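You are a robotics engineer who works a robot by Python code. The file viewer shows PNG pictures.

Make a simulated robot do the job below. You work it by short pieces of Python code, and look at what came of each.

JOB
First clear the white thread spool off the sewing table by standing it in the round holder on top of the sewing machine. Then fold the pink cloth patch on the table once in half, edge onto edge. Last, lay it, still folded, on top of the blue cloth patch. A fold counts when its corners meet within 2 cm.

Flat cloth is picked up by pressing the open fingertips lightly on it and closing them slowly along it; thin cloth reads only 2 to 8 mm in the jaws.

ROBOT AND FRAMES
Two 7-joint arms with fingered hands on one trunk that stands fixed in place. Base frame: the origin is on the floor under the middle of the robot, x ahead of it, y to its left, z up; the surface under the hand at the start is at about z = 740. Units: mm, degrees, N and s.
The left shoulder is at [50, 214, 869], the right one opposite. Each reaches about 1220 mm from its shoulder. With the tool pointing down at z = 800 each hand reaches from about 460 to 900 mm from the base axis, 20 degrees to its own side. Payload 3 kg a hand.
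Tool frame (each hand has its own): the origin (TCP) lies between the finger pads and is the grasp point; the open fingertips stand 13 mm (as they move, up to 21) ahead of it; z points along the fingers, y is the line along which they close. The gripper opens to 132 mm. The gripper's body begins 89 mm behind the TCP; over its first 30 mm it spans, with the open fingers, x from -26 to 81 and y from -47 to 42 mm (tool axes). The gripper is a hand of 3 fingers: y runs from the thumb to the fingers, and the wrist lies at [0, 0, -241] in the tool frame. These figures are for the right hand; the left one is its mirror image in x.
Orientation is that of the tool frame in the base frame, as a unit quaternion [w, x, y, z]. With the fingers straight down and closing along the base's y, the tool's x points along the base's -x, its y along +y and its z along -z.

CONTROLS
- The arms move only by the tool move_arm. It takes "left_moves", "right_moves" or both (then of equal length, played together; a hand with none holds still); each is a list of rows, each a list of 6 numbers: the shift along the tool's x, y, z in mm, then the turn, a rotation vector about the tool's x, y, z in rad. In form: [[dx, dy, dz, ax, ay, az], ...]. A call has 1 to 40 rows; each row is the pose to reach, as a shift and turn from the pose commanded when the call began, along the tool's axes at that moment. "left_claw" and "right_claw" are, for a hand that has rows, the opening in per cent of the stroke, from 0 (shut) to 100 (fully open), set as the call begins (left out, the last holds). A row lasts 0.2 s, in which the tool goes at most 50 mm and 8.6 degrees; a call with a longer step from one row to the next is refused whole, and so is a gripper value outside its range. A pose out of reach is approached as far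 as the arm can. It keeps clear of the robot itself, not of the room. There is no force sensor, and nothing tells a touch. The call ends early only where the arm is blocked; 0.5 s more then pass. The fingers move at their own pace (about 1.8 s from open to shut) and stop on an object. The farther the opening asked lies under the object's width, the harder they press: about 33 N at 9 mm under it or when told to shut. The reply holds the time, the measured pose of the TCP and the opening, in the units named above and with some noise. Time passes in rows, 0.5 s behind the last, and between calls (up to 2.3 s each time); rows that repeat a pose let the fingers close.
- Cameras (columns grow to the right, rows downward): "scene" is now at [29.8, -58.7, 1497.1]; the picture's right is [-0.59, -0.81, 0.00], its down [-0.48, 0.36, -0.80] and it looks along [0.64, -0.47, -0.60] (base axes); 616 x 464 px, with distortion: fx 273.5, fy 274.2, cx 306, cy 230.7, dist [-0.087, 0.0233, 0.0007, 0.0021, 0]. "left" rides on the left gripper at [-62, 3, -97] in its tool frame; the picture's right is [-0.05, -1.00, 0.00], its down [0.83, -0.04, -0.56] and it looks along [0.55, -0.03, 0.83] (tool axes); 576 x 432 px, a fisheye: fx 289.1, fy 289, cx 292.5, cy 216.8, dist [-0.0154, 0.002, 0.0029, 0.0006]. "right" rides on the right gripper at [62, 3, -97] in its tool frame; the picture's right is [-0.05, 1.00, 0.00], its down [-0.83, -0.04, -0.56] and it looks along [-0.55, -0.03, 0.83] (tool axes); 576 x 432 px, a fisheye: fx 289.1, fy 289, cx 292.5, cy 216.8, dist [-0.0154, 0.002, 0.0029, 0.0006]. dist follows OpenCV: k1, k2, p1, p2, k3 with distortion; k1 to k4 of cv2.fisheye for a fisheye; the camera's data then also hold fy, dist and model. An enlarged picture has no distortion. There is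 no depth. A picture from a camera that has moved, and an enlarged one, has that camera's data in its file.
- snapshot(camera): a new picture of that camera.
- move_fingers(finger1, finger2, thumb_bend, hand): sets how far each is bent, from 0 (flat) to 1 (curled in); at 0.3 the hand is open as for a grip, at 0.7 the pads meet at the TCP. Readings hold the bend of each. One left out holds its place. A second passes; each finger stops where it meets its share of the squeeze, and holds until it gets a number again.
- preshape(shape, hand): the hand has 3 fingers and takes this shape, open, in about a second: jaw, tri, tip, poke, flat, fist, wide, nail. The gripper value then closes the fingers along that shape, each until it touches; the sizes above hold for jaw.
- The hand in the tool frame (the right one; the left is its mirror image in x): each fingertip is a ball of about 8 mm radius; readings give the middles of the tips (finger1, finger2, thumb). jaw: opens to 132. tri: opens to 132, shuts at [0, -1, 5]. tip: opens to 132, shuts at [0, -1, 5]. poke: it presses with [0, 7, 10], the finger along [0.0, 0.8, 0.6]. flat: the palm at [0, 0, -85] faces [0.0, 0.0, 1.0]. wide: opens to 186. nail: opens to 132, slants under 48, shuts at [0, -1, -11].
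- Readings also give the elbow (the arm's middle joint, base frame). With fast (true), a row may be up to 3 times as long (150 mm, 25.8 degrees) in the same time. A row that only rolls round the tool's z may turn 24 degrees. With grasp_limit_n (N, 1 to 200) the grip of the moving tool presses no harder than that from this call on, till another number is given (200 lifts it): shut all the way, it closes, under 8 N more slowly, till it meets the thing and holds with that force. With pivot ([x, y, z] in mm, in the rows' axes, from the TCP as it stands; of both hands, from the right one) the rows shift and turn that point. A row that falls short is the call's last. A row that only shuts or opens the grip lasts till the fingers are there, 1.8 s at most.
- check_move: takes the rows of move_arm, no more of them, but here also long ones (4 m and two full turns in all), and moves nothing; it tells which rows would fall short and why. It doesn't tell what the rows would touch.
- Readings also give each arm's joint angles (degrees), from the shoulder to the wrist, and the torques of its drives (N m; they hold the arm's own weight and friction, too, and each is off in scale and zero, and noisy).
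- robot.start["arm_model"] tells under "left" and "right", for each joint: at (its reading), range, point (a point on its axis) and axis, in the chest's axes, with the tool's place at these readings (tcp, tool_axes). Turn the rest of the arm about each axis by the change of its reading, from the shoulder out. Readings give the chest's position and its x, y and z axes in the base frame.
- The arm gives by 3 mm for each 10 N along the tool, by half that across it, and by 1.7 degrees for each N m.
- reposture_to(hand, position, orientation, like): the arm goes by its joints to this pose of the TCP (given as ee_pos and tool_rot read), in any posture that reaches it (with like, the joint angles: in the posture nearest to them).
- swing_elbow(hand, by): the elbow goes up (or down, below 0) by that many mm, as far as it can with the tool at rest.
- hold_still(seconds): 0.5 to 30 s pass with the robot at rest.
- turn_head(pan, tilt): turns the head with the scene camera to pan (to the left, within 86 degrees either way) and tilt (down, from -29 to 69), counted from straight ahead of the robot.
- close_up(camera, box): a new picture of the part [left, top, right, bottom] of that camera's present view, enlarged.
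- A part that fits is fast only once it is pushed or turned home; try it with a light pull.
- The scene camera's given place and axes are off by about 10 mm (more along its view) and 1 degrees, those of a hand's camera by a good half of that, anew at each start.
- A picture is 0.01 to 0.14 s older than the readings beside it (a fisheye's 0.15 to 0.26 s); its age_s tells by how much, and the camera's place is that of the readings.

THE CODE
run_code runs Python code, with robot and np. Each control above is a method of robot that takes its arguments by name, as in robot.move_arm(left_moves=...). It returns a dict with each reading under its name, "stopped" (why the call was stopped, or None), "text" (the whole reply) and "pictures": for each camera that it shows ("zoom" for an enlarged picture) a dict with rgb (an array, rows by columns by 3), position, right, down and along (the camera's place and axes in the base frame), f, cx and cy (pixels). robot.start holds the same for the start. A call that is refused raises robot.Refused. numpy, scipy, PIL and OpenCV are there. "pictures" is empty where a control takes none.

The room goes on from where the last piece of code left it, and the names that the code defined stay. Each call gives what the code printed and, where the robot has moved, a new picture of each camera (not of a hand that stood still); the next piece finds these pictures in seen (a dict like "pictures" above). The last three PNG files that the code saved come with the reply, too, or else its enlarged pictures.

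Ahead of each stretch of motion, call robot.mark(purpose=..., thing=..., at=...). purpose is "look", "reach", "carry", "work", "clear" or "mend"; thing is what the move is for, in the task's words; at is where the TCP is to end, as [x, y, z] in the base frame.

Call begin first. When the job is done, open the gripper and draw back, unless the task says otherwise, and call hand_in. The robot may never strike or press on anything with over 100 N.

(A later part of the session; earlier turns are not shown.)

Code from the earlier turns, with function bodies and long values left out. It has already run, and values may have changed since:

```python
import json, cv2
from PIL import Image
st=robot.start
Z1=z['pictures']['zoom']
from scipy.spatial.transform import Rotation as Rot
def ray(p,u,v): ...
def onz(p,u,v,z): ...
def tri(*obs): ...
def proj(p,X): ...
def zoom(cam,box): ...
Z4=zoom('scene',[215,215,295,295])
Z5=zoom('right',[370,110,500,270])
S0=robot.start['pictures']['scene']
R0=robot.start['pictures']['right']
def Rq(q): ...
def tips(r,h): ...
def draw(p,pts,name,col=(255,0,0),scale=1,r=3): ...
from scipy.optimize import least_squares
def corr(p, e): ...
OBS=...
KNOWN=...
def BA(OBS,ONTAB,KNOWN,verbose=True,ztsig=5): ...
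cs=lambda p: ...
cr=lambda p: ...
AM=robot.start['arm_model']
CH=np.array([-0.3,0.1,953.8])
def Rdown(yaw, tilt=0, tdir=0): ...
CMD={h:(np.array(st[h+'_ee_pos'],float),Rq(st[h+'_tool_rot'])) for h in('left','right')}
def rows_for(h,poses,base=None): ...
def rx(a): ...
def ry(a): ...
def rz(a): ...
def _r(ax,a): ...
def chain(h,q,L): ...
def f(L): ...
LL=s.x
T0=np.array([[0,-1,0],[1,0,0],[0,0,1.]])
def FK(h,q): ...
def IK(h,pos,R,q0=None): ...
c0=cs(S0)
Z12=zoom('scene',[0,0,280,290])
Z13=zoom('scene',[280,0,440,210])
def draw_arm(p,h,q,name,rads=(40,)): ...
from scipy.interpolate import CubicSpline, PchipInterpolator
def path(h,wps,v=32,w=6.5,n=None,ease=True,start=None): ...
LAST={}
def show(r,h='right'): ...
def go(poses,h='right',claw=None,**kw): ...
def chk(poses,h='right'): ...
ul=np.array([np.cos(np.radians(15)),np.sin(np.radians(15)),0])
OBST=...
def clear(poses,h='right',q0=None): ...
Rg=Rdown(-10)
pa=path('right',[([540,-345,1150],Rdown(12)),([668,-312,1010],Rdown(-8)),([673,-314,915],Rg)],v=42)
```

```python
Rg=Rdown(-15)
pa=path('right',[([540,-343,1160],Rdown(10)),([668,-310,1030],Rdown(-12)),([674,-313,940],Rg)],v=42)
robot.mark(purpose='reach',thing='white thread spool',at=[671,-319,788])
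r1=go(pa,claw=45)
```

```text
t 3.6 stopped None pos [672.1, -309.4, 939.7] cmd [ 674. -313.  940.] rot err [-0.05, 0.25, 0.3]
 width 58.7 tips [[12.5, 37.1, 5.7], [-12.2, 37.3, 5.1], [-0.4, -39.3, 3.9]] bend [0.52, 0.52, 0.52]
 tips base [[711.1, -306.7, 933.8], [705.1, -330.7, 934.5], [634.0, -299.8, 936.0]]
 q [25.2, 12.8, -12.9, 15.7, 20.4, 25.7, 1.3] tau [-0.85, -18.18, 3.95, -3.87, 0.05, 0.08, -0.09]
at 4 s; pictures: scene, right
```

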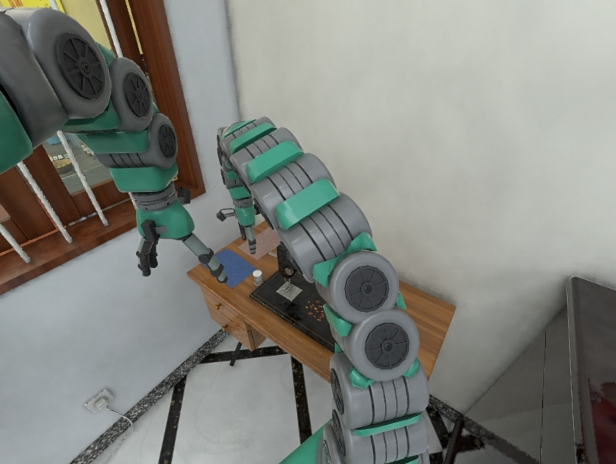

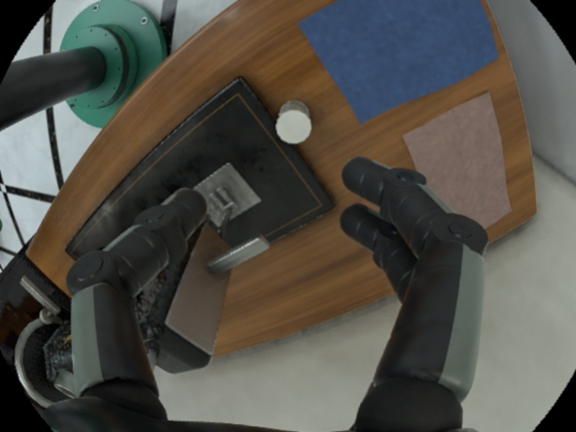

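```python
print(r1['text'])
print(FK('right',r1['right_joint angles'])[0])
A1=zoom('right',[225,55,375,225]); A2=zoom('right',[290,0,560,260]); A3=zoom('right',[150,150,300,380])
print({k:v for k,v in A1.items() if k!='rgb'}); print({k:v for k,v in seen['right'].items() if k!='rgb'}); RA=seen['right']
```

```text
clock: 3.6
left_ee_pos: [428.7, -76.6, 1146.1]
left_tool_rot: [0.001, 0.393, 0.92, -0.001]
left_grip_width: 131.8
left_shape: jaw
left_bend: [0.3, 0.3, 0.3]
left_fingertips: [[-12.2, 74.1, 5.0], [11.2, 74.1, 4.9], [-0.5, -74.8, 3.9]]
left_joint angles: [-35.8, 4.1, -1.0, 18.1, 1.9, 31.8, 80.1]
left_joint torques: [0.47, -15.12, -0.35, -3.04, 0.01, -0.02, 0.0]
left_elbow: [229.7, 67.8, 1471.6]
right_ee_pos: [672.1, -309.4, 939.7]
right_tool_rot: [-0.001, 0.792, 0.611, -0.002]
right_grip_width: 58.7
right_shape: jaw
right_bend: [0.52, 0.52, 0.52]
right_fingertips: [[12.5, 37.1, 5.7], [-12.2, 37.3, 5.1], [-0.4, -39.3, 3.9]]
right_joint angles: [25.2, 12.8, -12.9, 15.7, 20.4, 25.7, 1.3]
right_joint torques: [-0.85, -18.18, 3.95, -3.87, 0.05, 0.08, -0.09]
right_elbow: [448.1, -256.1, 1330.6]
right joints allow a turn about the tool's z of: [170.0, -180.0]
chest position: [-0.3, 0.1, 953.8]
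chest axes: [[1.0, 0.0, 0.0], [0.0, 1.0, 0.0], [0.0, 0.0, 1.0]]
head pan, tilt: [-36.3, 36.8]
[ 671.5 -309.5  938.5]
{'position': array([ 691.9, -248.5, 1037.8]), 'right': array([ 1. , -0.3, -0. ]), 'down': array([-0.3, -0.8,  0.6]), 'along': array([-0.2, -0.5, -0.8]), 'f': 845.1, 'cx': 260.9, 'cy': 551.2, 'age_s': 0.21}
{'position': array([ 691.9, -248.5, 1037.8]), 'right': array([ 1. , -0.3, -0. ]), 'down': array([-0.3, -0.8,  0.6]), 'along': array([-0.2, -0.5, -0.8]), 'f': 289.1, 'cx': 292.5, 'cy': 216.8, 'fy': 289.0, 'dist': array([-0.,  0.,  0.,  0.]), 'model': 'fisheye', 'age_s': 0.21}
at 4 s; pictures: 021_zoom.png, 022_zoom.png, 023_zoom.png
```

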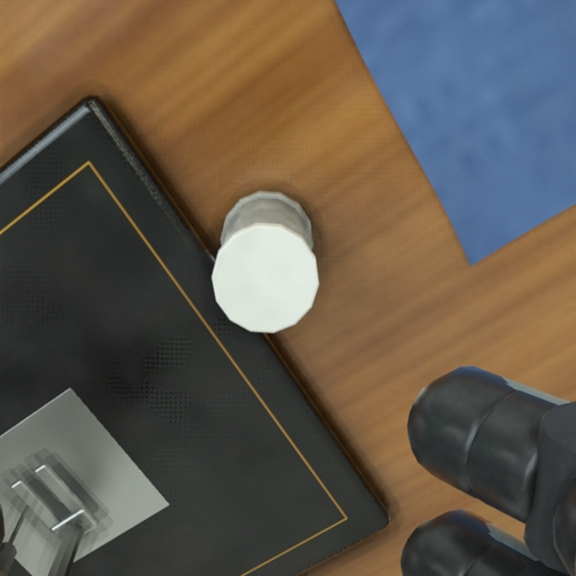

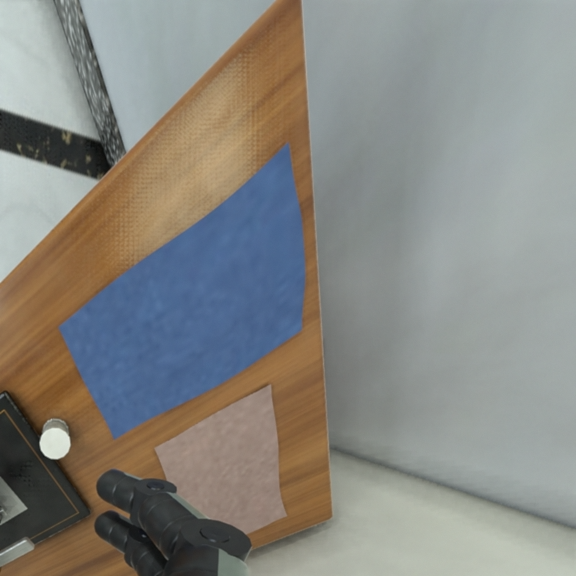

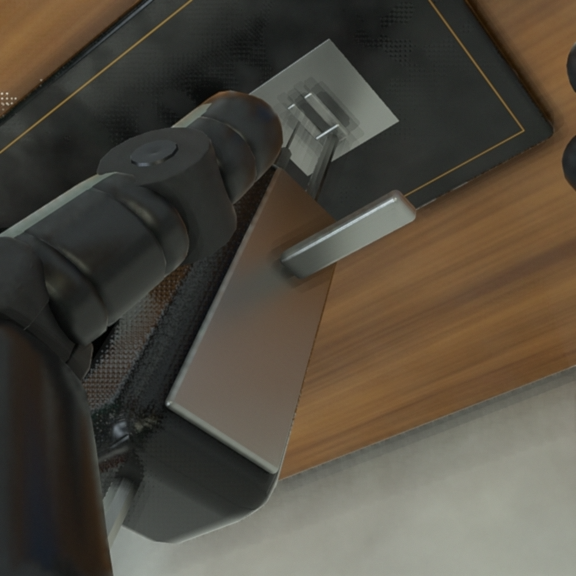

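```python
OBS['spooltop']+=[('r',A1,265.5,277.5,1.5)]
OBS['b3']+=[('r',A2,59,327,1.5)]
OBS['b4']+=[('r',A2,289,143,1.5)]
OBS['p4']+=[('r',A2,155,447,1.5)]
OBS['tc']+=[('r',A2,298,-12,8)]
OBS['plate1']+=[('r',A1,70,388,1.5)]
OBS['plate3']=[('s',Z4,582,428,1.5),('r',A1,169,504,1.5)]
OBS.pop('plate3')
OBS['lever']+=[('r',A3,406,202,4)]
OBS['b2']=[('s',Z4,325,313,1.5),('r',A1,471,266,1.5)]
OBS['p1']=[('s',Z4,207,185,1.5),('r',A2,271,384,1.5)]
OBS['p2']=[('s',Z4,392,66,1.5),('r',A2,287,515,1.5)]
OBS['t1']=[('s',Z4,381,24,2),('r',A2,331,517,2)]
OBS['gold']=[('s',Z1,288,384,1.5),('r',Z5,201,111,1.5),('r',A1,89,162,1.5)]
OBS['b1']=[('s',Z4,143,192,2),('r',A2,302,331,2)]
OBS.pop('basec')
ONTAB=['b3','b4','p3','p4','tc','b2','p1','p2','t1']
E,P,zt=BA(OBS,ONTAB,KNOWN,ztsig=8)
```

```text
cost 11.6 zt 734.3 +- 3.1
s [6.78, 4.28, -19.53, -0.41, -0.11, 0.16] [2.1, 1.96, 1.69, 0.19, 0.17, 0.18]
r [6.99, 3.1, -0.06, 0.33, -0.22, -0.54] [1.63, 1.94, 2.61, 0.22, 0.14, 0.21]
l [-0.0, 0.0, -0.0, -0.0, -0.0, 0.0] [4.0, 4.0, 6.0, 0.4, 0.4, 0.4]
holder [ 380.  -441.7  984.2] [1.3 1.7 2.7] [[-0.1, -0.0], [-0.1, 0.0]]
spooltop [ 675.2 -319.4  786.5] [1.3 1.3 2.6] [[-1.0, 0.7], [0.2, 0.1], [0.1, 0.5]]
b3 [ 708.2 -226.5  735.9] [1.7 1.4 3.1] [[0.2, 0.3], [-0.4, -0.1], [0.5, -0.5]]
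b4 [ 899.1 -176.2  735.4] [2.5 1.9 3.5] [[-0.9, -0.0], [0.1, -0.2], [0.2, 0.3]]
p3 [ 838.1 -563.7  735.4] [3.  2.  3.4] [[-0.3, -0.0], [-0.3, -0.0]]
p4 [ 787.6 -374.8  735.4] [2.1 1.7 3.3] [[-0.5, 0.2], [-1.4, -0.1], [0.2, 0.7]]
knob [ 321.5 -459.8  973. ] [1.4 2.1 3.1] [[1.0, -0.2], [1.5, -0.4]]
tc [ 890.6 -113.   735.1] [3.5 2.3 3.4] [[0.8, -0.4], [-0.2, 0.5], [-3.7, -5.0]]
pin [ 570.8 -375.8  984.5] [2.8 1.7 3.4] [[-0.5, -0.4], [-0.5, -0.2]]
plate1 [ 591.2 -346.5  747.9] [1.1 1.2 2.5] [[-0.0, 0.6], [0.7, -0.1], [0.2, 0.5]]
plate2 [ 525.3 -367.   748.6] [2.2 1.6 4.4] [[-1.3, -0.4], [-1.2, -0.2]]
lever [ 642.7 -362.1  887.2] [1.6 1.5 2.7] [[-0.2, 1.4], [1.0, -2.3], [2.2, 3.0]]
wind [ 292.7 -405.3  893.4] [1.6 2.2 4.4] [[-0.5, 0.0], [-0.3, 0.1]]
b2 [ 740.8 -350.1  734.8] [1.4 1.4 3.2] [[1.1, -1.7], [-0.4, -0.8]]
p1 [ 912.  -341.3  735.5] [2.6 1.9 3.5] [[0.4, 0.1], [0.2, -0.4]]
p2 [ 961.2 -530.6  735.3] [3.  2.4 3.5] [[-0.0, -0.0], [-0.0, 0.0]]
t1 [1021.6 -554.   735.1] [3.6 2.9 3.5] [[-0.8, -0.6], [-0.8, 0.7]]
gold [ 629.  -278.   748.4] [1.2 1.3 2.6] [[0.2, 0.5], [0.3, 0.7], [-0.1, -0.0]]
b1 [ 932.7 -299.7  735.8] [7.6 2.8 8.5] [[1.4, -0.1], [0.1, -1.4]]
[[-0.5, 3.0], [1.8, -1.1], [-0.1, -1.5], [0.6, 1.0], [0.3, -1.6]]
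at 4 s; pictures: none, as the robot has not moved
```

```python
sn=robot.snapshot(camera='right'); print({k:v for k,v in sn.items() if k not in('pictures',)}); print(sn['pictures']['right']['position'])
A4=zoom('right',[150,120,430,290]); A5=zoom('scene',[205,180,305,300])
t1=tips(r1,'right')
def draw_balls(p,pts,name,rad=8,extra=()):
    im=np.ascontiguousarray(p['rgb']).copy()
    for X in pts:
        d=X-p['position']; d/=np.linalg.norm(d); a=np.cross(d,[0.3,0.2,1]); a/=np.linalg.norm(a); b=np.cross(d,a)
        c=proj(p,[X+rad*(a*np.cos(t)+b*np.sin(t)) for t in np.linspace(0,2*np.pi,40)])
        cv2.polylines(im,[np.round(c*16).astype(np.int32)],True,(255,0,0),1,cv2.LINE_AA,4)
    for poly in extra:
        cv2.polylines(im,[np.round(proj(p,poly)*16).astype(np.int32)],True,(0,255,0),1,cv2.LINE_AA,4)
    Image.fromarray(im).save(name)
circ=lambda c,r:[np.array(c)+r*np.array([np.cos(t),np.sin(t),0]) for t in np.linspace(0,2*np.pi,40)]
sp=P['spooltop']
ex=[circ(sp,16),circ([sp[0],sp[1],zt],16)]
draw_balls(cr(A4),t1,'a.png',extra=ex); draw_balls(cs(A5),t1,'b.png',extra=ex); draw_balls(A4,t1,'c.png',extra=ex)
```

```text
{'stopped': None, 'text': 'taken', 'taken': ''}
[ 691.9 -248.5 1037.8]
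at 4 s; pictures: a.png, b.png, c.png
```

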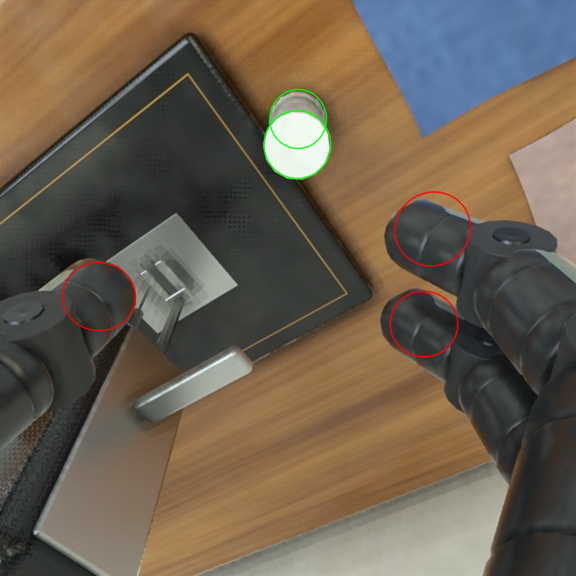

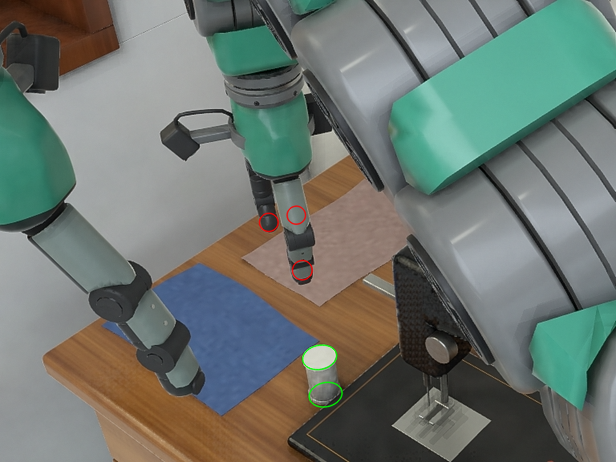

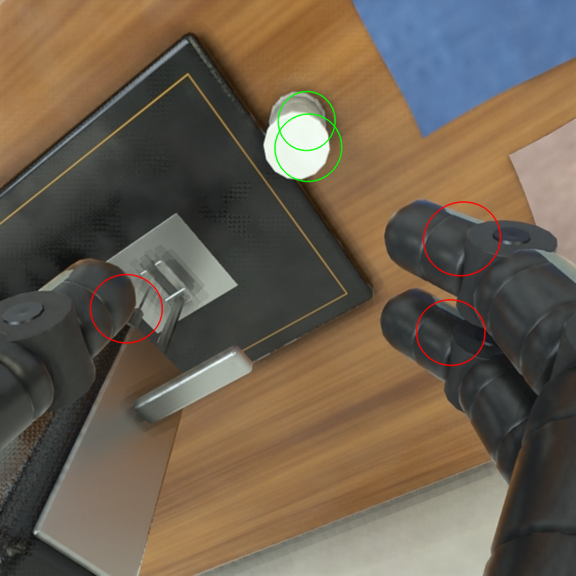

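```python
A6=zoom('scene',[205,165,285,260]); A7=zoom('scene',[125,165,235,290])
def axes_draw(p,r,h,name):
    im=np.ascontiguousarray(p['rgb']).copy(); R=Rq(r[h+'_tool_rot']); t=np.array(r[h+'_ee_pos']); sg=1 if h=='right' else -1
    for z in (-90,-120,-150,-180):
        for x in (-80,-60,-40,0,60):
            u,v=proj(p,t+R@[sg*x,0,z])[0]; cv2.circle(im,(int(u),int(v)),2,(255,0,0),-1)
            if x==-80: cv2.putText(im,str(z),(int(u)+3,int(v)),0,0.4,(255,255,0),1)
    Image.fromarray(im).save(name)
axes_draw(cs(A6),r1,'right','a.png'); axes_draw(cs(A7),r1,'left','b.png')
```

```text
at 4 s; pictures: a.png, b.png
```

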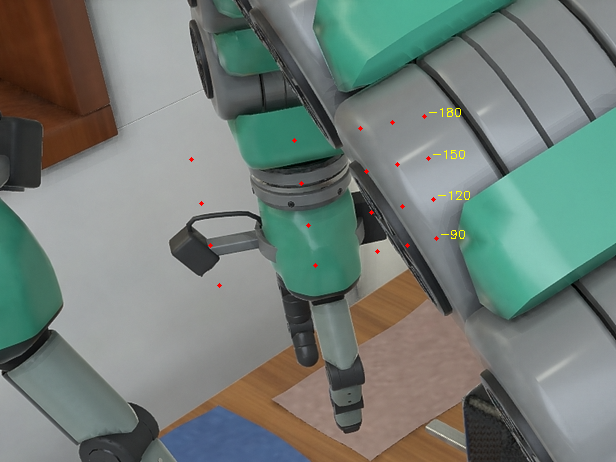

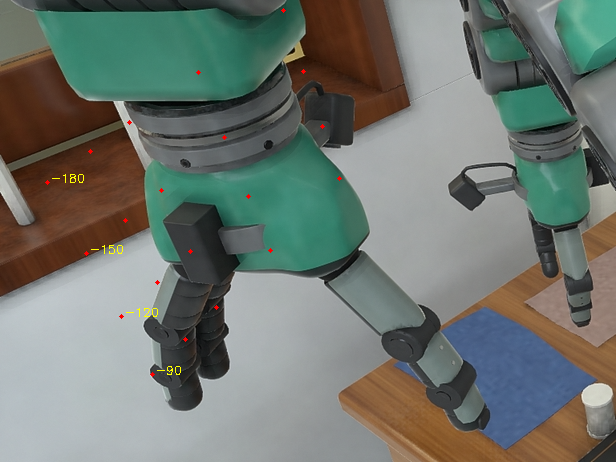

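```python
import re, ast
def sync(h='right',n=8):
    rng=np.random.default_rng(1); ft=np.array(LAST['r'][h+'_fingertips']); A=[];B=[]
    for i in range(n):
        d=rng.normal(size=3); d*=(250 if i%2 else 150)/np.linalg.norm(d)
        if i%2==0: d0=d
        else: d=-d0*1.1
        t=robot.check_move(**{h+'_moves':[list(map(float,d))+[0,0,0]]})['text']
        m=np.array(ast.literal_eval(re.search(r'\(base frame\): (\[\[.*?\]\])',t).group(1)))
        A+=list(ft+d); B+=list(m)
    A=np.array(A);B=np.array(B); R,_=Rot.align_vectors(B-B.mean(0),A-A.mean(0)); R=R.as_matrix(); p=B.mean(0)-R@A.mean(0)
    print('cmd',p,'shift',p-CMD[h][0],'rot',np.round(np.degrees(Rot.from_matrix(R@CMD[h][1].T).as_rotvec()),2).tolist(),'resid',np.abs(A@R.T+p-B).max().round(2))
    return p,R
pc,Rc=sync()
def camtcp(p):
    C=np.stack([p['right'],p['down'],p['along']],1); return C
Ct=np.array(AM['right']['tool_axes'])@camtcp(R0); ot=np.array(AM['right']['tool_axes'])@(R0['position']-CH-AM['right']['tcp'])
print(np.round(Ct,3).tolist(),ot)
def tcp_from_cam(p):
    R=camtcp(p)@np.linalg.inv(Ct); R=Rot.from_matrix(R).as_matrix(); return p['position']-R@ot,R
p_,R_=tcp_from_cam(RA); print(p_,np.degrees(Rot.from_matrix(R_@Rc.T).as_rotvec()).round(2).tolist())
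```

```text
cmd [ 674.6 -311.   940.4] shift [0.6 2.  0.4] rot [-0.0, 0.01, 0.08] resid 0.91
[[-0.052, -0.831, -0.554], [0.999, -0.043, -0.029], [0.0, -0.555, 0.832]] [ 62.2   3.8 -97.5]
[ 672.  -307.6  940.3] [0.03, 0.18, 0.16]
at 4 s; pictures: scene
```

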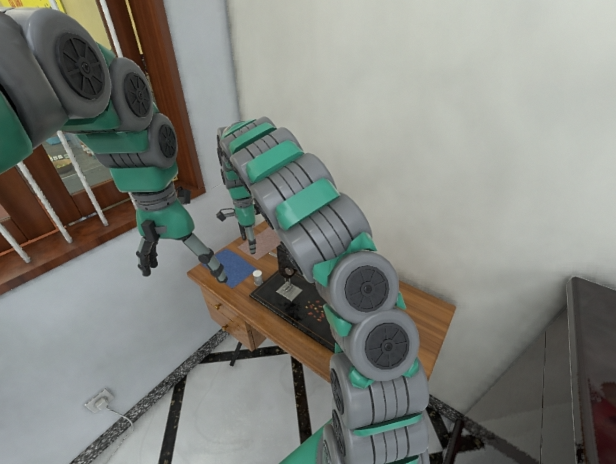

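```python
CMD['right']=(pc,Rc)
Rg=Rdown(-8)
pa=path('right',[([676.5,-317,850],Rg),([676,-319.5,780],Rg)],v=26)
robot.mark(purpose='reach',thing='white thread spool',at=[676,-319.5,780])
r2=go(pa)
B1=zoom('right',[170,110,410,300]); B2=zoom('scene',[220,225,300,305])
print(tcp_from_cam(B1)[0])
draw_balls(cr(B1),tips(r2,'right'),'a.png',extra=ex); draw_balls(cs(B2),tips(r2,'right'),'b.png',extra=ex)
```

```text
t 5.9 stopped None pos [678.2, -317.2, 779.0] cmd [ 676.  -319.5  780. ] rot err [0.02, 0.32, -0.19]
 width 58.7 tips [[12.5, 37.1, 5.7], [-12.2, 37.3, 5.1], [-0.4, -39.3, 3.9]] bend [0.52, 0.52, 0.52]
 tips base [[716.7, -310.1, 773.1], [713.4, -334.6, 773.7], [639.2, -312.0, 775.3]]
 q [25.4, 16.5, -14.7, 18.1, 22.4, 18.8, -7.0] tau [-0.48, -18.58, 3.45, -2.87, 0.07, 0.11, -0.06]
[ 677.  -318.4  779. ]
at 6 s; pictures: scene, right, a.png, b.png
```

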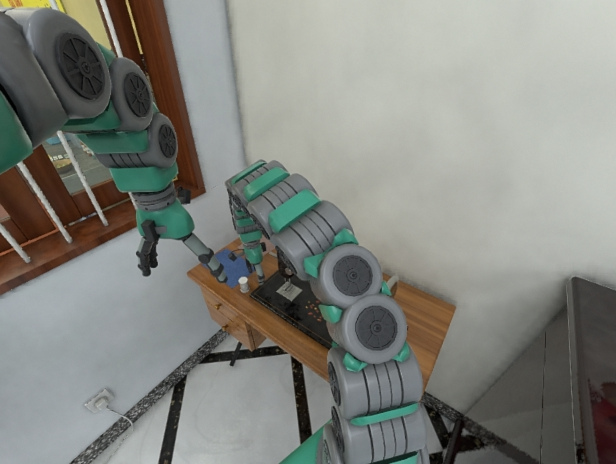

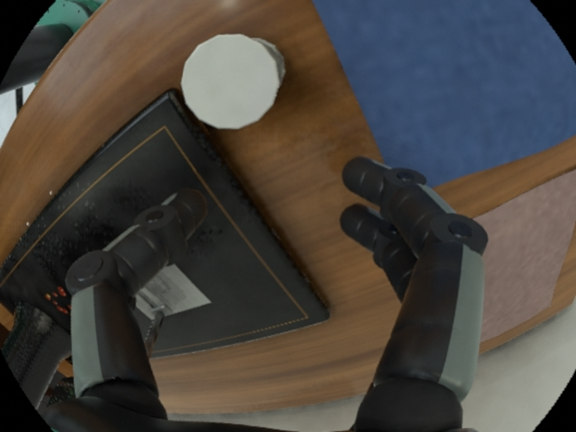

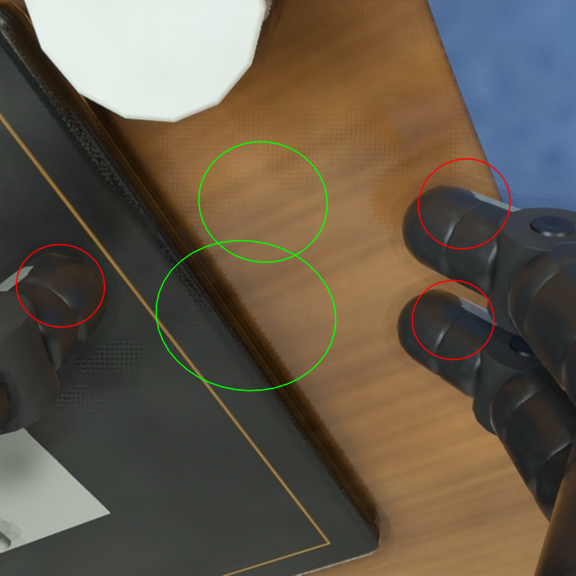

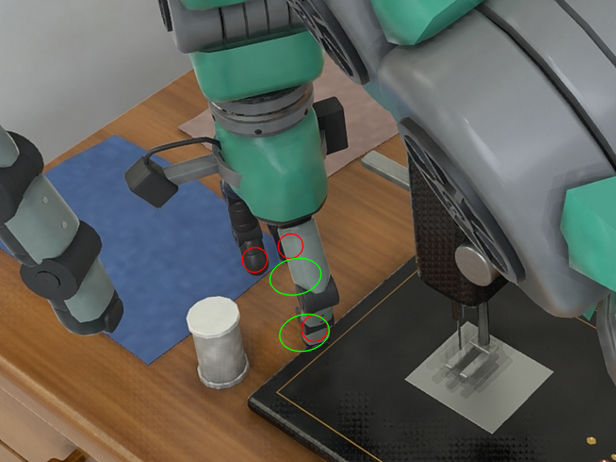

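```python
B3=zoom('right',[160,10,320,160]); B4=zoom('scene',[225,262,275,305]); B5=zoom('right',[280,0,576,400])
print(B3['age_s'],B4['age_s'])
```

```text
0.198 0.036
at 6 s; pictures: 042_zoom.png, 043_zoom.png, 044_zoom.png
```

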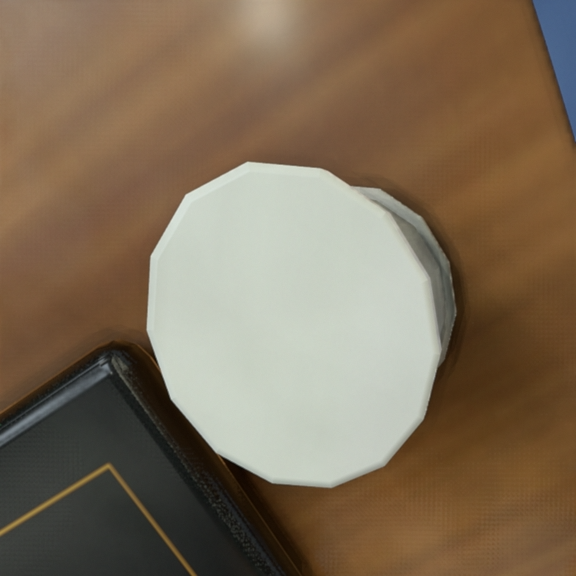

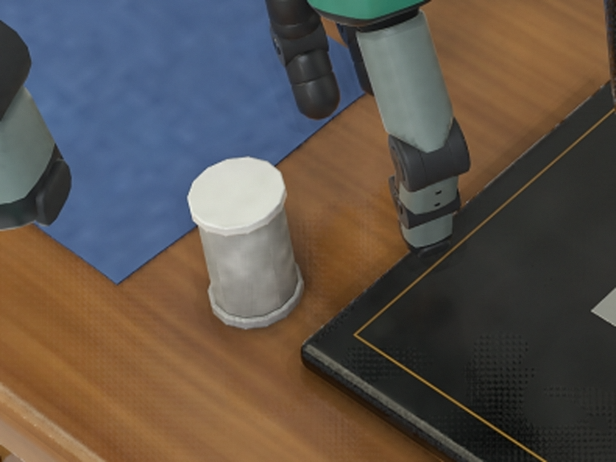

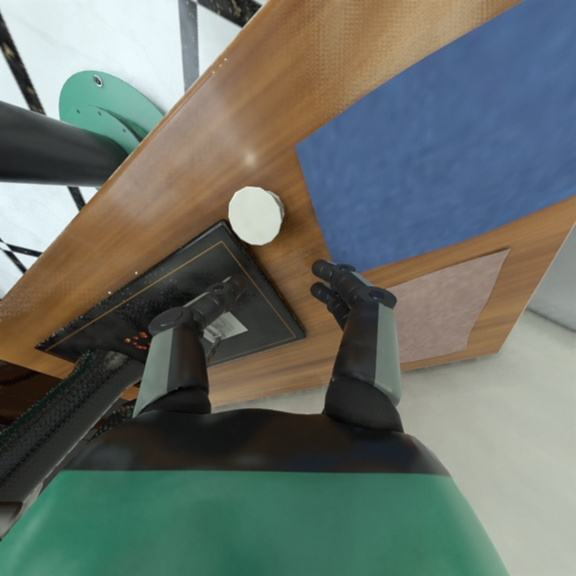

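```python
OBS['spool2']=[('s',B4,237,193,2),('r',B3,293,324,3)]
OBS['gold']+=[('r',B3,109,465,3),('s',B4,356,335,2)]
OBS['b3']+=[('r',B5,294,144,1.5),('s',B4,117,284,2)]
OBS['p1']+=[('r',B5,510,247,1.5)]
OBS['gold2']=[('r',A1,347,519,1.5),('r',B1,329,543,1.5)]
OBS['plate3']=[('r',A1,169,504,1.5),('r',B1,110,513,1.5)]
KNOWN+=[('s',B4,317,98,5,tips(r2,'right')[0])]
E,P,zt=BA(OBS,ONTAB,KNOWN,ztsig=8)
sp=P['spool2']; ex=[circ(sp,16),circ([sp[0],sp[1],zt],16)]
draw_balls(cr(B3),[],'a.png',extra=ex); draw_balls(cs(B4),tips(r2,'right'),'b.png',extra=ex)
```

```text
cost 21.7 zt 736.9 +- 2.2
s [7.46, 6.53, -17.84, -0.13, -0.27, 0.06] [1.93, 1.62, 1.72, 0.14, 0.14, 0.17]
r [10.18, 0.62, -4.08, -0.25, -0.34, -0.78] [1.29, 1.34, 1.79, 0.13, 0.12, 0.18]
l [-0.0, -0.0, -0.0, -0.0, 0.0, -0.0] [4.0, 4.0, 6.0, 0.4, 0.4, 0.4]
holder [ 381.2 -440.1  986.8] [1.1 1.3 2.5] [[-0.8, 0.0], [-0.5, 0.1]]
spooltop [ 677.8 -318.9  788. ] [1.  0.9 2.1] [[-1.8, 1.2], [0.1, 0.3], [0.2, 0.9]]
b3 [ 709.5 -226.1  738.5] [1.4 1.  2.2] [[-0.4, 0.7], [0.4, -0.5], [-0.3, -0.1], [1.4, -0.3], [1.7, -0.2]]
b4 [ 899.6 -175.9  738.2] [2.2 1.5 2.6] [[-0.5, 0.4], [-0.2, -0.6], [0.5, 0.2]]
p3 [ 842.9 -564.2  737.7] [2.5 1.8 2.7] [[-0.2, -0.8], [-0.3, -0.8]]
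p4 [ 790.1 -374.4  737.9] [1.8 1.5 2.5] [[-0.6, 0.2], [-1.5, -0.6], [0.2, 1.0]]
knob [ 322.7 -458.4  975.8] [1.3 1.8 2.8] [[1.0, -0.2], [1.4, -0.4]]
tc [ 891.  -113.1  737.7] [3.3 2.  2.7] [[1.5, -0.0], [-0.3, 0.5], [-2.7, -6.6]]
pin [ 570.7 -373.7  988.4] [2.9 1.4 3.2] [[-1.7, -1.1], [-1.6, -0.6]]
plate1 [ 593.3 -346.6  750.2] [1.  0.9 2. ] [[-0.0, 0.7], [0.8, -0.2], [0.2, 0.6]]
plate2 [ 527.5 -367.2  750.8] [2.2 1.3 4.1] [[-1.2, -0.4], [-1.1, -0.1]]
lever [ 645.4 -361.5  888.6] [1.4 1.3 2.3] [[-1.2, 1.3], [-0.0, -1.3], [1.5, 2.6]]
wind [ 294.1 -404.5  896.5] [1.5 1.9 4.1] [[-0.4, 0.0], [-0.3, 0.1]]
b2 [ 743.3 -349.6  737.2] [1.1 1.1 2.4] [[0.6, -1.6], [-0.4, -0.5]]
p1 [ 913.9 -340.6  738.2] [2.3 1.6 2.5] [[0.5, 0.6], [0.6, 0.3], [0.1, -0.5]]
p2 [ 964.6 -529.9  738. ] [2.5 2.2 2.7] [[0.1, 0.4], [0.4, 0.3]]
t1 [1025.2 -553.2  737.7] [3.1 2.7 2.7] [[-0.6, 0.0], [-0.2, 1.1]]
gold [ 630.9 -278.1  750.9] [1.  0.9 1.9] [[0.0, 0.4], [0.5, 1.0], [-0.8, 2.1], [1.0, -8.4], [0.7, -0.8]]
b1 [ 930.9 -297.9  742. ] [6.9 2.5 7.4] [[1.2, -0.1], [0.1, -1.2]]
spool2 [ 677.4 -262.7  788.2] [1.2 1.  1.9] [[-0.3, 0.1], [-0.0, 0.2]]
gold2 [ 677.5 -427.7  755.3] [0.9 1.7 2.4] [[-0.6, 0.1], [0.5, -0.0]]
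plate3 [ 613.  -400.3  756.6] [1.1 1.6 2.4] [[0.8, 0.2], [-0.6, -0.2]]
[[2.0, 3.8], [5.6, 0.2], [-0.5, -1.6], [-0.1, 0.7], [0.0, -1.1], [0.0, -1.8]]
at 6 s; pictures: a.png, b.png
```

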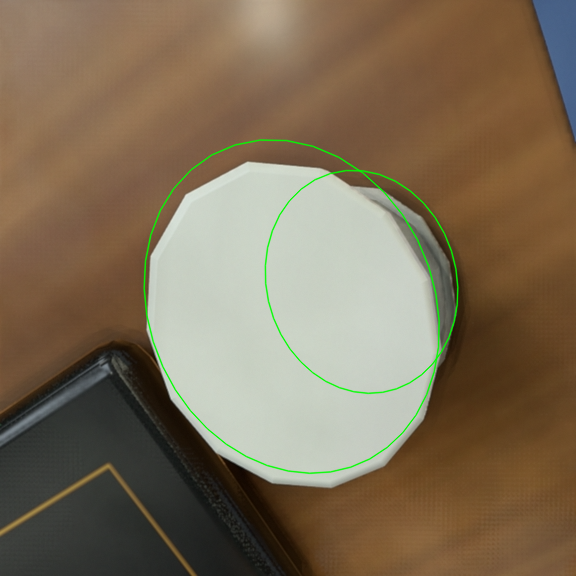

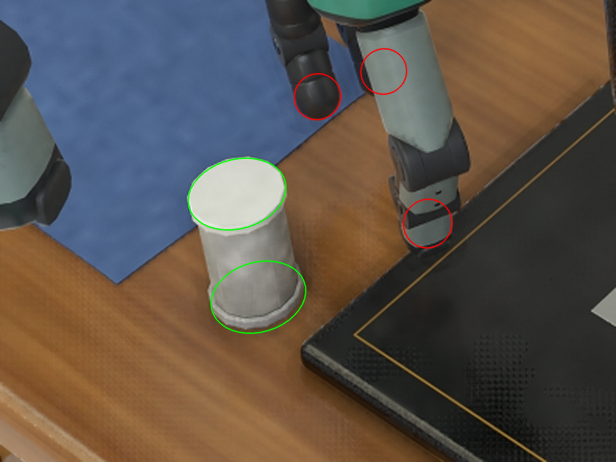

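```python
tgt=np.array([676,-265.5,781])
pa=path('right',[([671.5,-300,781],Rg),(tgt,Rg)],v=14)
robot.mark(purpose='reach',thing='white thread spool',at=tgt.tolist())
r3=go(pa)
C1=zoom('right',[170,110,410,320]); C2=zoom('scene',[220,255,275,305])
print(tcp_from_cam(C1)[0])
sp=np.array([677.3,-264.5,788]); ex=[circ(sp,16),circ([sp[0],sp[1],zt],16)]
draw_balls(cr(C1),tips(r3,'right'),'a.png',extra=ex); draw_balls(cs(C2),tips(r3,'right'),'b.png',extra=ex)
```

```text
t 7.5 stopped None pos [675.3, -266.2, 780.8] cmd [ 676.  -265.5  781. ] rot err [-0.06, 0.25, -0.19]
 width 58.7 tips [[12.5, 37.1, 5.7], [-12.2, 37.3, 5.1], [-0.4, -39.3, 3.9]] bend [0.52, 0.52, 0.52]
 tips base [[713.8, -259.1, 774.9], [710.5, -283.6, 775.6], [636.3, -261.0, 777.1]]
 q [21.5, 16.0, -15.6, 18.6, 24.7, 18.7, -3.5] tau [-1.05, -19.05, 4.09, -3.15, 0.06, 0.11, 0.02]
[ 675.2 -265.7  780.9]
at 8 s; pictures: scene, right, a.png, b.png
```

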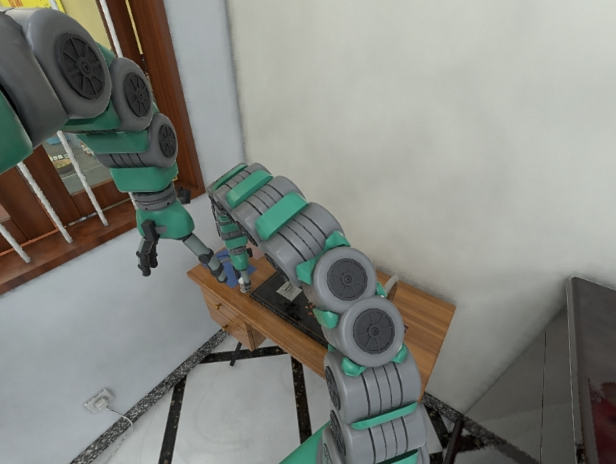

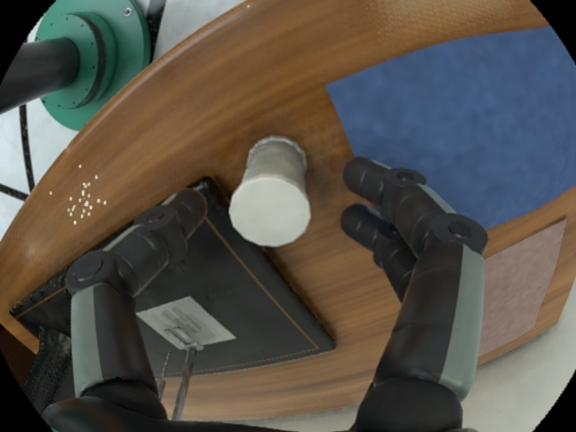

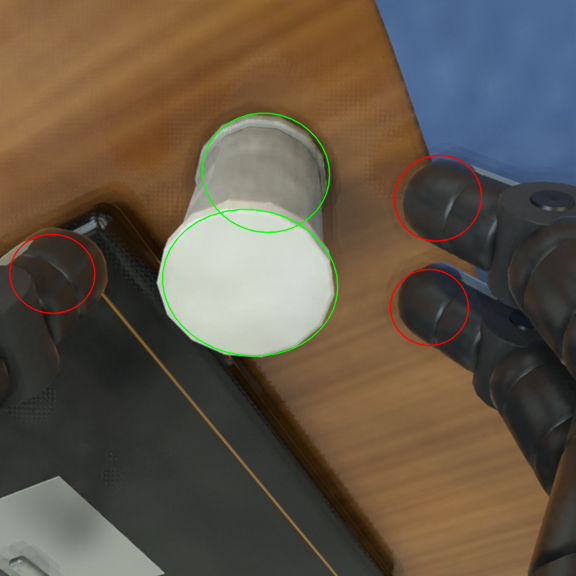

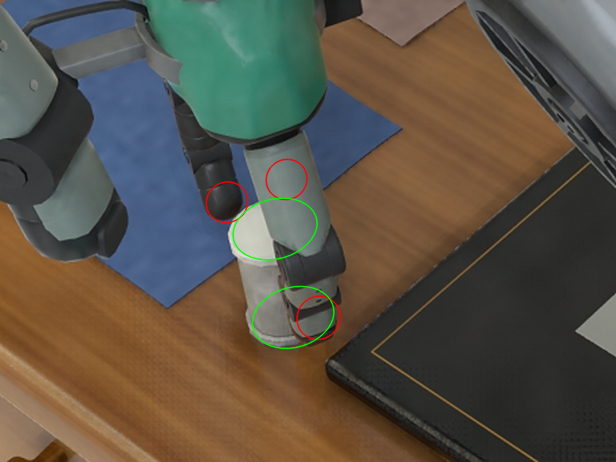

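```python
robot.mark(purpose='reach',thing='white thread spool',at=[676.5,-264.5,781])
r4=go([([676.5,-264.5,781],Rg)],claw=0,grasp_limit_n=12)
D1=zoom('right',[170,110,410,320])
draw_balls(cr(D1),tips(r4,'right'),'a.png',extra=ex)
```

```text
t 8.2 stopped None pos [677.5, -264.7, 782.7] cmd [ 676.5 -264.5  781. ] rot err [-0.06, 0.25, -0.19]
 width 45.1 tips [[11.7, 31.6, 6.0], [-11.9, 31.5, 5.5], [0.3, -31.7, 4.0]] bend [0.56, 0.56, 0.56]
 tips base [[710.4, -257.6, 776.5], [707.0, -281.0, 777.1], [646.1, -259.9, 778.8]]
 q [21.4, 16.0, -15.6, 18.6, 24.7, 18.7, -3.4] tau [-0.47, -18.53, 3.65, -2.74, 0.02, -0.03, -0.05]
at 8 s; pictures: scene, right, a.png
```

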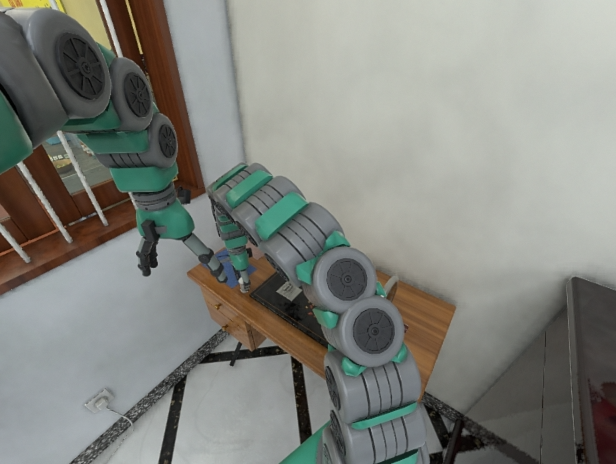

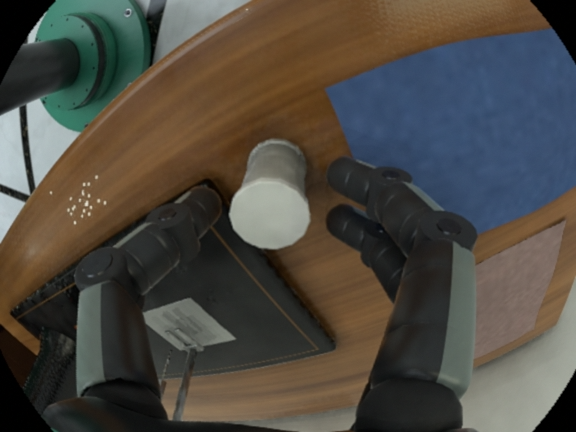

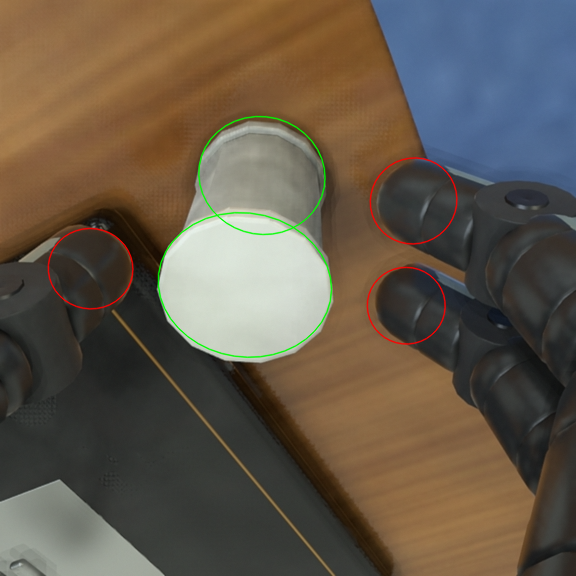

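```python
r4=go([CMD['right']],claw=0,grasp_limit_n=12)
D1=zoom('right',[170,110,410,320])
draw_balls(cr(D1),tips(r4,'right'),'a.png',extra=ex)
```

```text
t 9.3 stopped None pos [677.5, -264.7, 782.6] cmd [ 676.5 -264.5  781. ] rot err [-0.06, 0.25, -0.19]
 width 22.1 tips [[11.5, 20.1, 4.7], [-12.4, 18.6, 5.1], [-0.9, -21.3, 3.8]] bend [0.63, 0.64, 0.63]
 tips base [[699.0, -256.2, 777.8], [694.1, -279.6, 777.4], [656.3, -262.6, 778.9]]
 q [21.4, 16.0, -15.6, 18.6, 24.7, 18.7, -3.5] tau [-0.67, -19.03, 3.54, -2.74, 0.0, -0.11, 0.0]
at 9 s; pictures: scene, right, a.png
```

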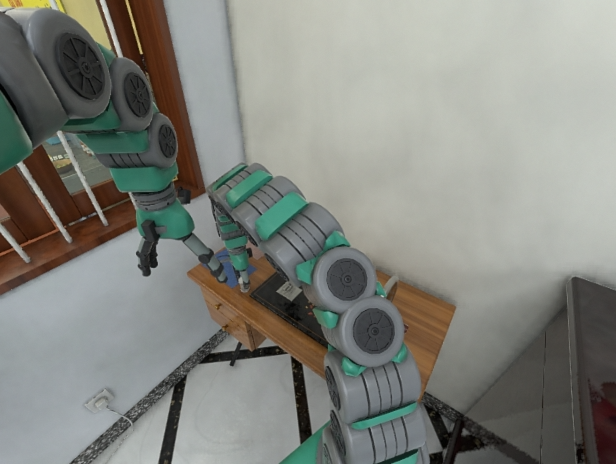

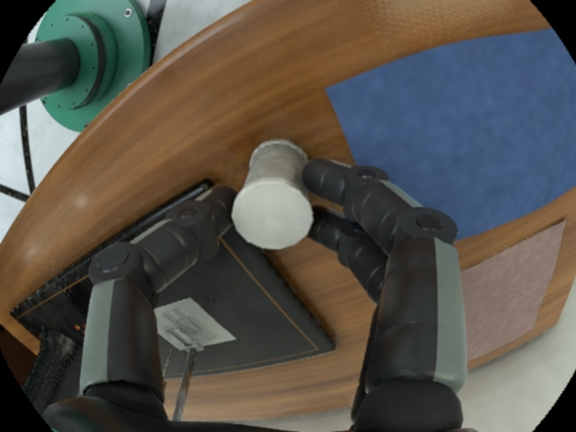

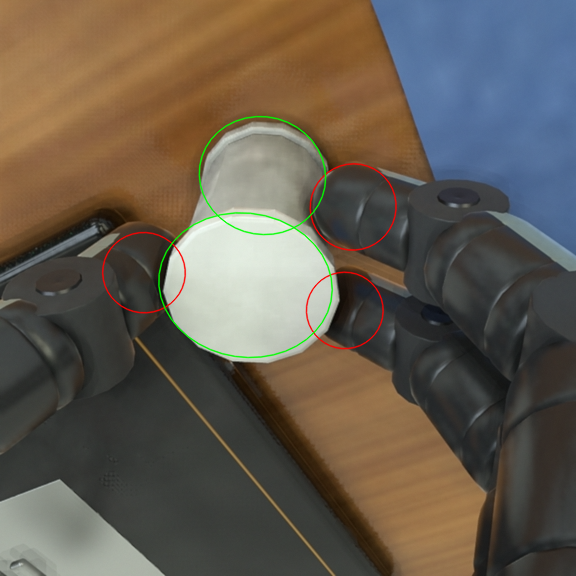

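```python
Rh=Rdown(-40)
pa=path('right',[([675,-264.5,850],Rg),([640,-275,980],Rdown(-12)),([530,-335,1070],Rdown(-25)),([410,-420,1072],Rdown(-38)),([381,-440,1052],Rh)],v=42)
print(len(pa)); clear(pa); print(min(np.linalg.norm(OBST-(p-[0,0,45]),axis=1).min() for p,R in pa[:-3]))
t=robot.check_move(right_moves=rows_for('right',pa))['text']; print(t)
```

```text
18
[ 676. -264.  785.] q [ 5.4 16.2 -0.7 19.7  1.2 17.5  3. ] ikerr 0.0 arm-axis→machine 126 hand→machine 70 axis→wall 378
[ 676. -264.  798.] q [ 4.7 15.9 -0.  19.6  0.1 18.   3.3] ikerr 0.0 arm-axis→machine 134 hand→machine 70 axis→wall 378
[ 676. -264.  822.] q [ 4.6 15.2 -0.  19.3  0.  19.   3.4] ikerr 0.0 arm-axis→machine 141 hand→machine 72 axis→wall 378
[ 675. -265.  857.] q [ 4.7 14.4  0.  18.9 -0.  20.5  3.4] ikerr 0.0 arm-axis→machine 152 hand→machine 73 axis→wall 378
[ 669. -266.  898.] q [ 4.8 13.3 -0.  18.5  0.  22.1  3.8] ikerr 0.0 arm-axis→machine 170 hand→machine 71 axis→wall 378
[ 658. -269.  938.] q [ 5.2 12.1 -0.  18.2  0.  23.6  4.7] ikerr 0.0 arm-axis→machine 191 hand→machine 72 axis→wall 378
[ 644. -274.  973.] q [ 5.8 10.9  0.  18.1 -0.  24.9  5.8] ikerr 0.0 arm-axis→machine 209 hand→machine 71 axis→wall 378
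[ 626. -281. 1003.] q [ 6.7  9.7  0.  18.2 -0.  25.9  7. ] ikerr 0.0 arm-axis→machine 225 hand→machine 62 axis→wall 376
[ 599. -295. 1033.] q [ 8.4  8.2  0.  18.8 -0.  26.8  8.5] ikerr 0.0 arm-axis→machine 242 hand→machine 60 axis→wall 370
[ 567. -313. 1057.] q [10.9  6.6  0.  19.6 -0.  27.3  9.9] ikerr 0.0 arm-axis→machine 258 hand→machine 60 axis→wall 361
[ 535. -332. 1070.] q [13.7  5.2  0.  20.7 -0.1 27.3 10.8] ikerr 0.0 arm-axis→machine 268 hand→machine 62 axis→wall 352
[ 504. -352. 1071.] q [17.   3.9  0.  22.  -0.1 26.8 11.1] ikerr 0.0 arm-axis→machine 273 hand→machine 63 axis→wall 341
[ 470. -376. 1071.] q [21.   2.7  0.  23.2 -0.1 26.3 10.9] ikerr 0.0 arm-axis→machine 282 hand→machine 73 axis→wall 327
[ 438. -400. 1072.] q [25.6  1.7  0.1 24.3 -0.1 25.9  9.9] ikerr 0.0 arm-axis→machine 289 hand→machine 87 axis→wall 313
[ 410. -420. 1072.] q [29.7  1.   0.1 25.  -0.1 25.7  8.3] ikerr 0.0 arm-axis→machine 288 hand→machine 87 axis→wall 302
[ 393. -432. 1063.] q [32.5  0.6  0.  25.8 -0.1 24.9  6.8] ikerr 0.0 arm-axis→machine 280 hand→machine 78 axis→wall 295
[ 384. -438. 1055.] q [33.8  0.5  0.  26.4 -0.1 24.4  6. ] ikerr 0.0 arm-axis→machine 271 hand→machine 70 axis→wall 292
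[ 381. -440. 1052.] q [34.3  0.4  0.  26.5 -0.  24.2  5.7] ikerr 0.0 arm-axis→machine 268 hand→machine 67 axis→wall 291
60.781453592002286
every row is in reach
right fingertips at the last pose, as now bent (base frame): [[404.0, -444.0, 1047.0], [388.0, -462.0, 1047.0], [365.0, -427.0, 1048.0]]
at 9 s; pictures: scene
```

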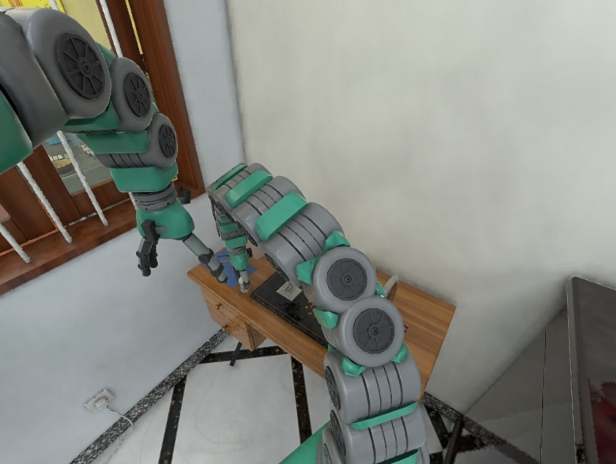

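```python
robot.mark(purpose='carry',thing='white thread spool',at=[381,-440,1012])
r5=go(pa)
F1=zoom('right',[190,80,380,280]); F2=zoom('scene',[312,225,372,290])
print(tcp_from_cam(F1)[0])
ho=P['holder']; exh=[circ(ho,19.7)]
draw_balls(cr(F1),tips(r5,'right'),'a.png',extra=exh); draw_balls(cs(F2),tips(r5,'right'),'b.png',extra=exh)
```

```text
t 13.3 stopped None pos [381.1, -440.8, 1052.5] cmd [ 381. -440. 1052.] rot err [0.36, 0.04, 0.16]
 width 22.2 tips [[11.5, 20.1, 4.7], [-12.4, 18.6, 5.1], [0.0, -19.6, 4.1]] bend [0.63, 0.64, 0.63]
 tips base [[403.9, -444.8, 1047.8], [387.4, -462.2, 1047.3], [366.0, -428.2, 1048.5]]
 q [41.2, 0.3, -7.5, 26.4, 15.8, 24.8, -5.5] tau [-0.74, -10.23, 1.89, -4.34, -0.1, 0.02, 0.01]
[ 381.9 -440.4 1051.2]
at 13 s; pictures: scene, right, a.png, b.png
```

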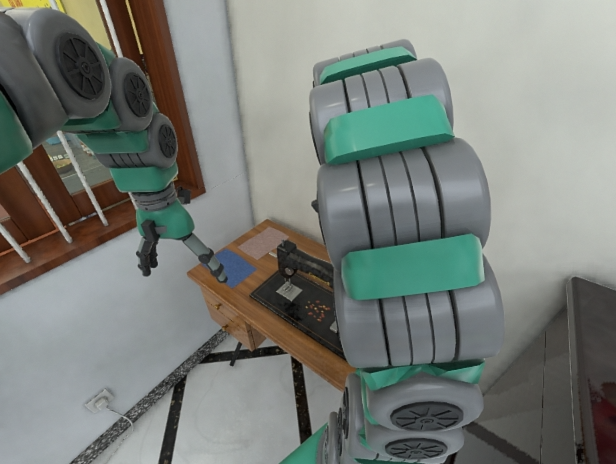

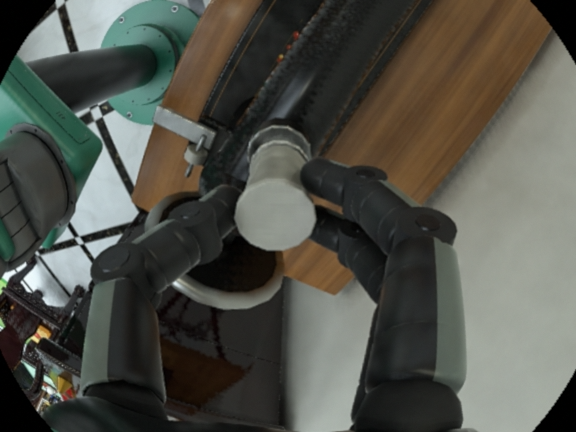

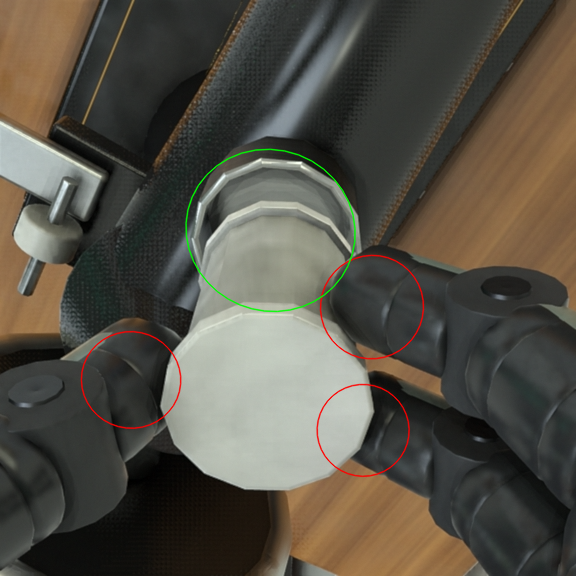

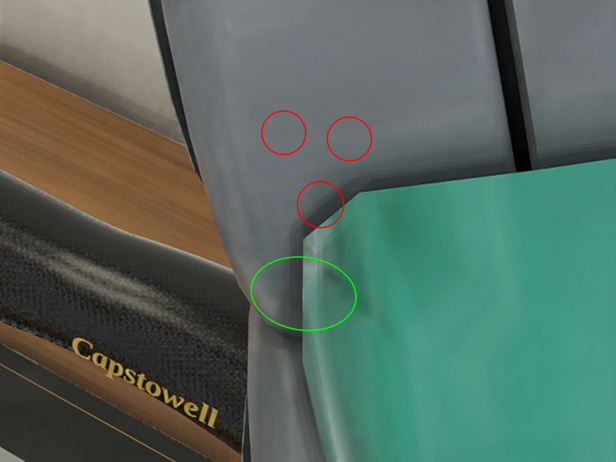

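```python
F3=zoom('right',[235,115,320,200]); F4=zoom('right',[220,165,330,260])
def up(p,name,k=2,grid=50):
    im=cv2.resize(np.ascontiguousarray(p['rgb']),None,fx=k,fy=k,interpolation=cv2.INTER_CUBIC)
    for x in range(0,p['rgb'].shape[1],grid):
        cv2.line(im,(x*k,0),(x*k,8),(255,255,0),1); cv2.putText(im,str(x),(x*k+2,20),0,0.4,(255,255,0),1)
    for y in range(0,p['rgb'].shape[0],grid):
        cv2.line(im,(0,y*k),(8,y*k),(255,255,0),1); cv2.putText(im,str(y),(10,y*k+4),0,0.4,(255,255,0),1)
    Image.fromarray(im).save(name)
```

```text
at 13 s; pictures: 061_zoom.png, 062_zoom.png
```

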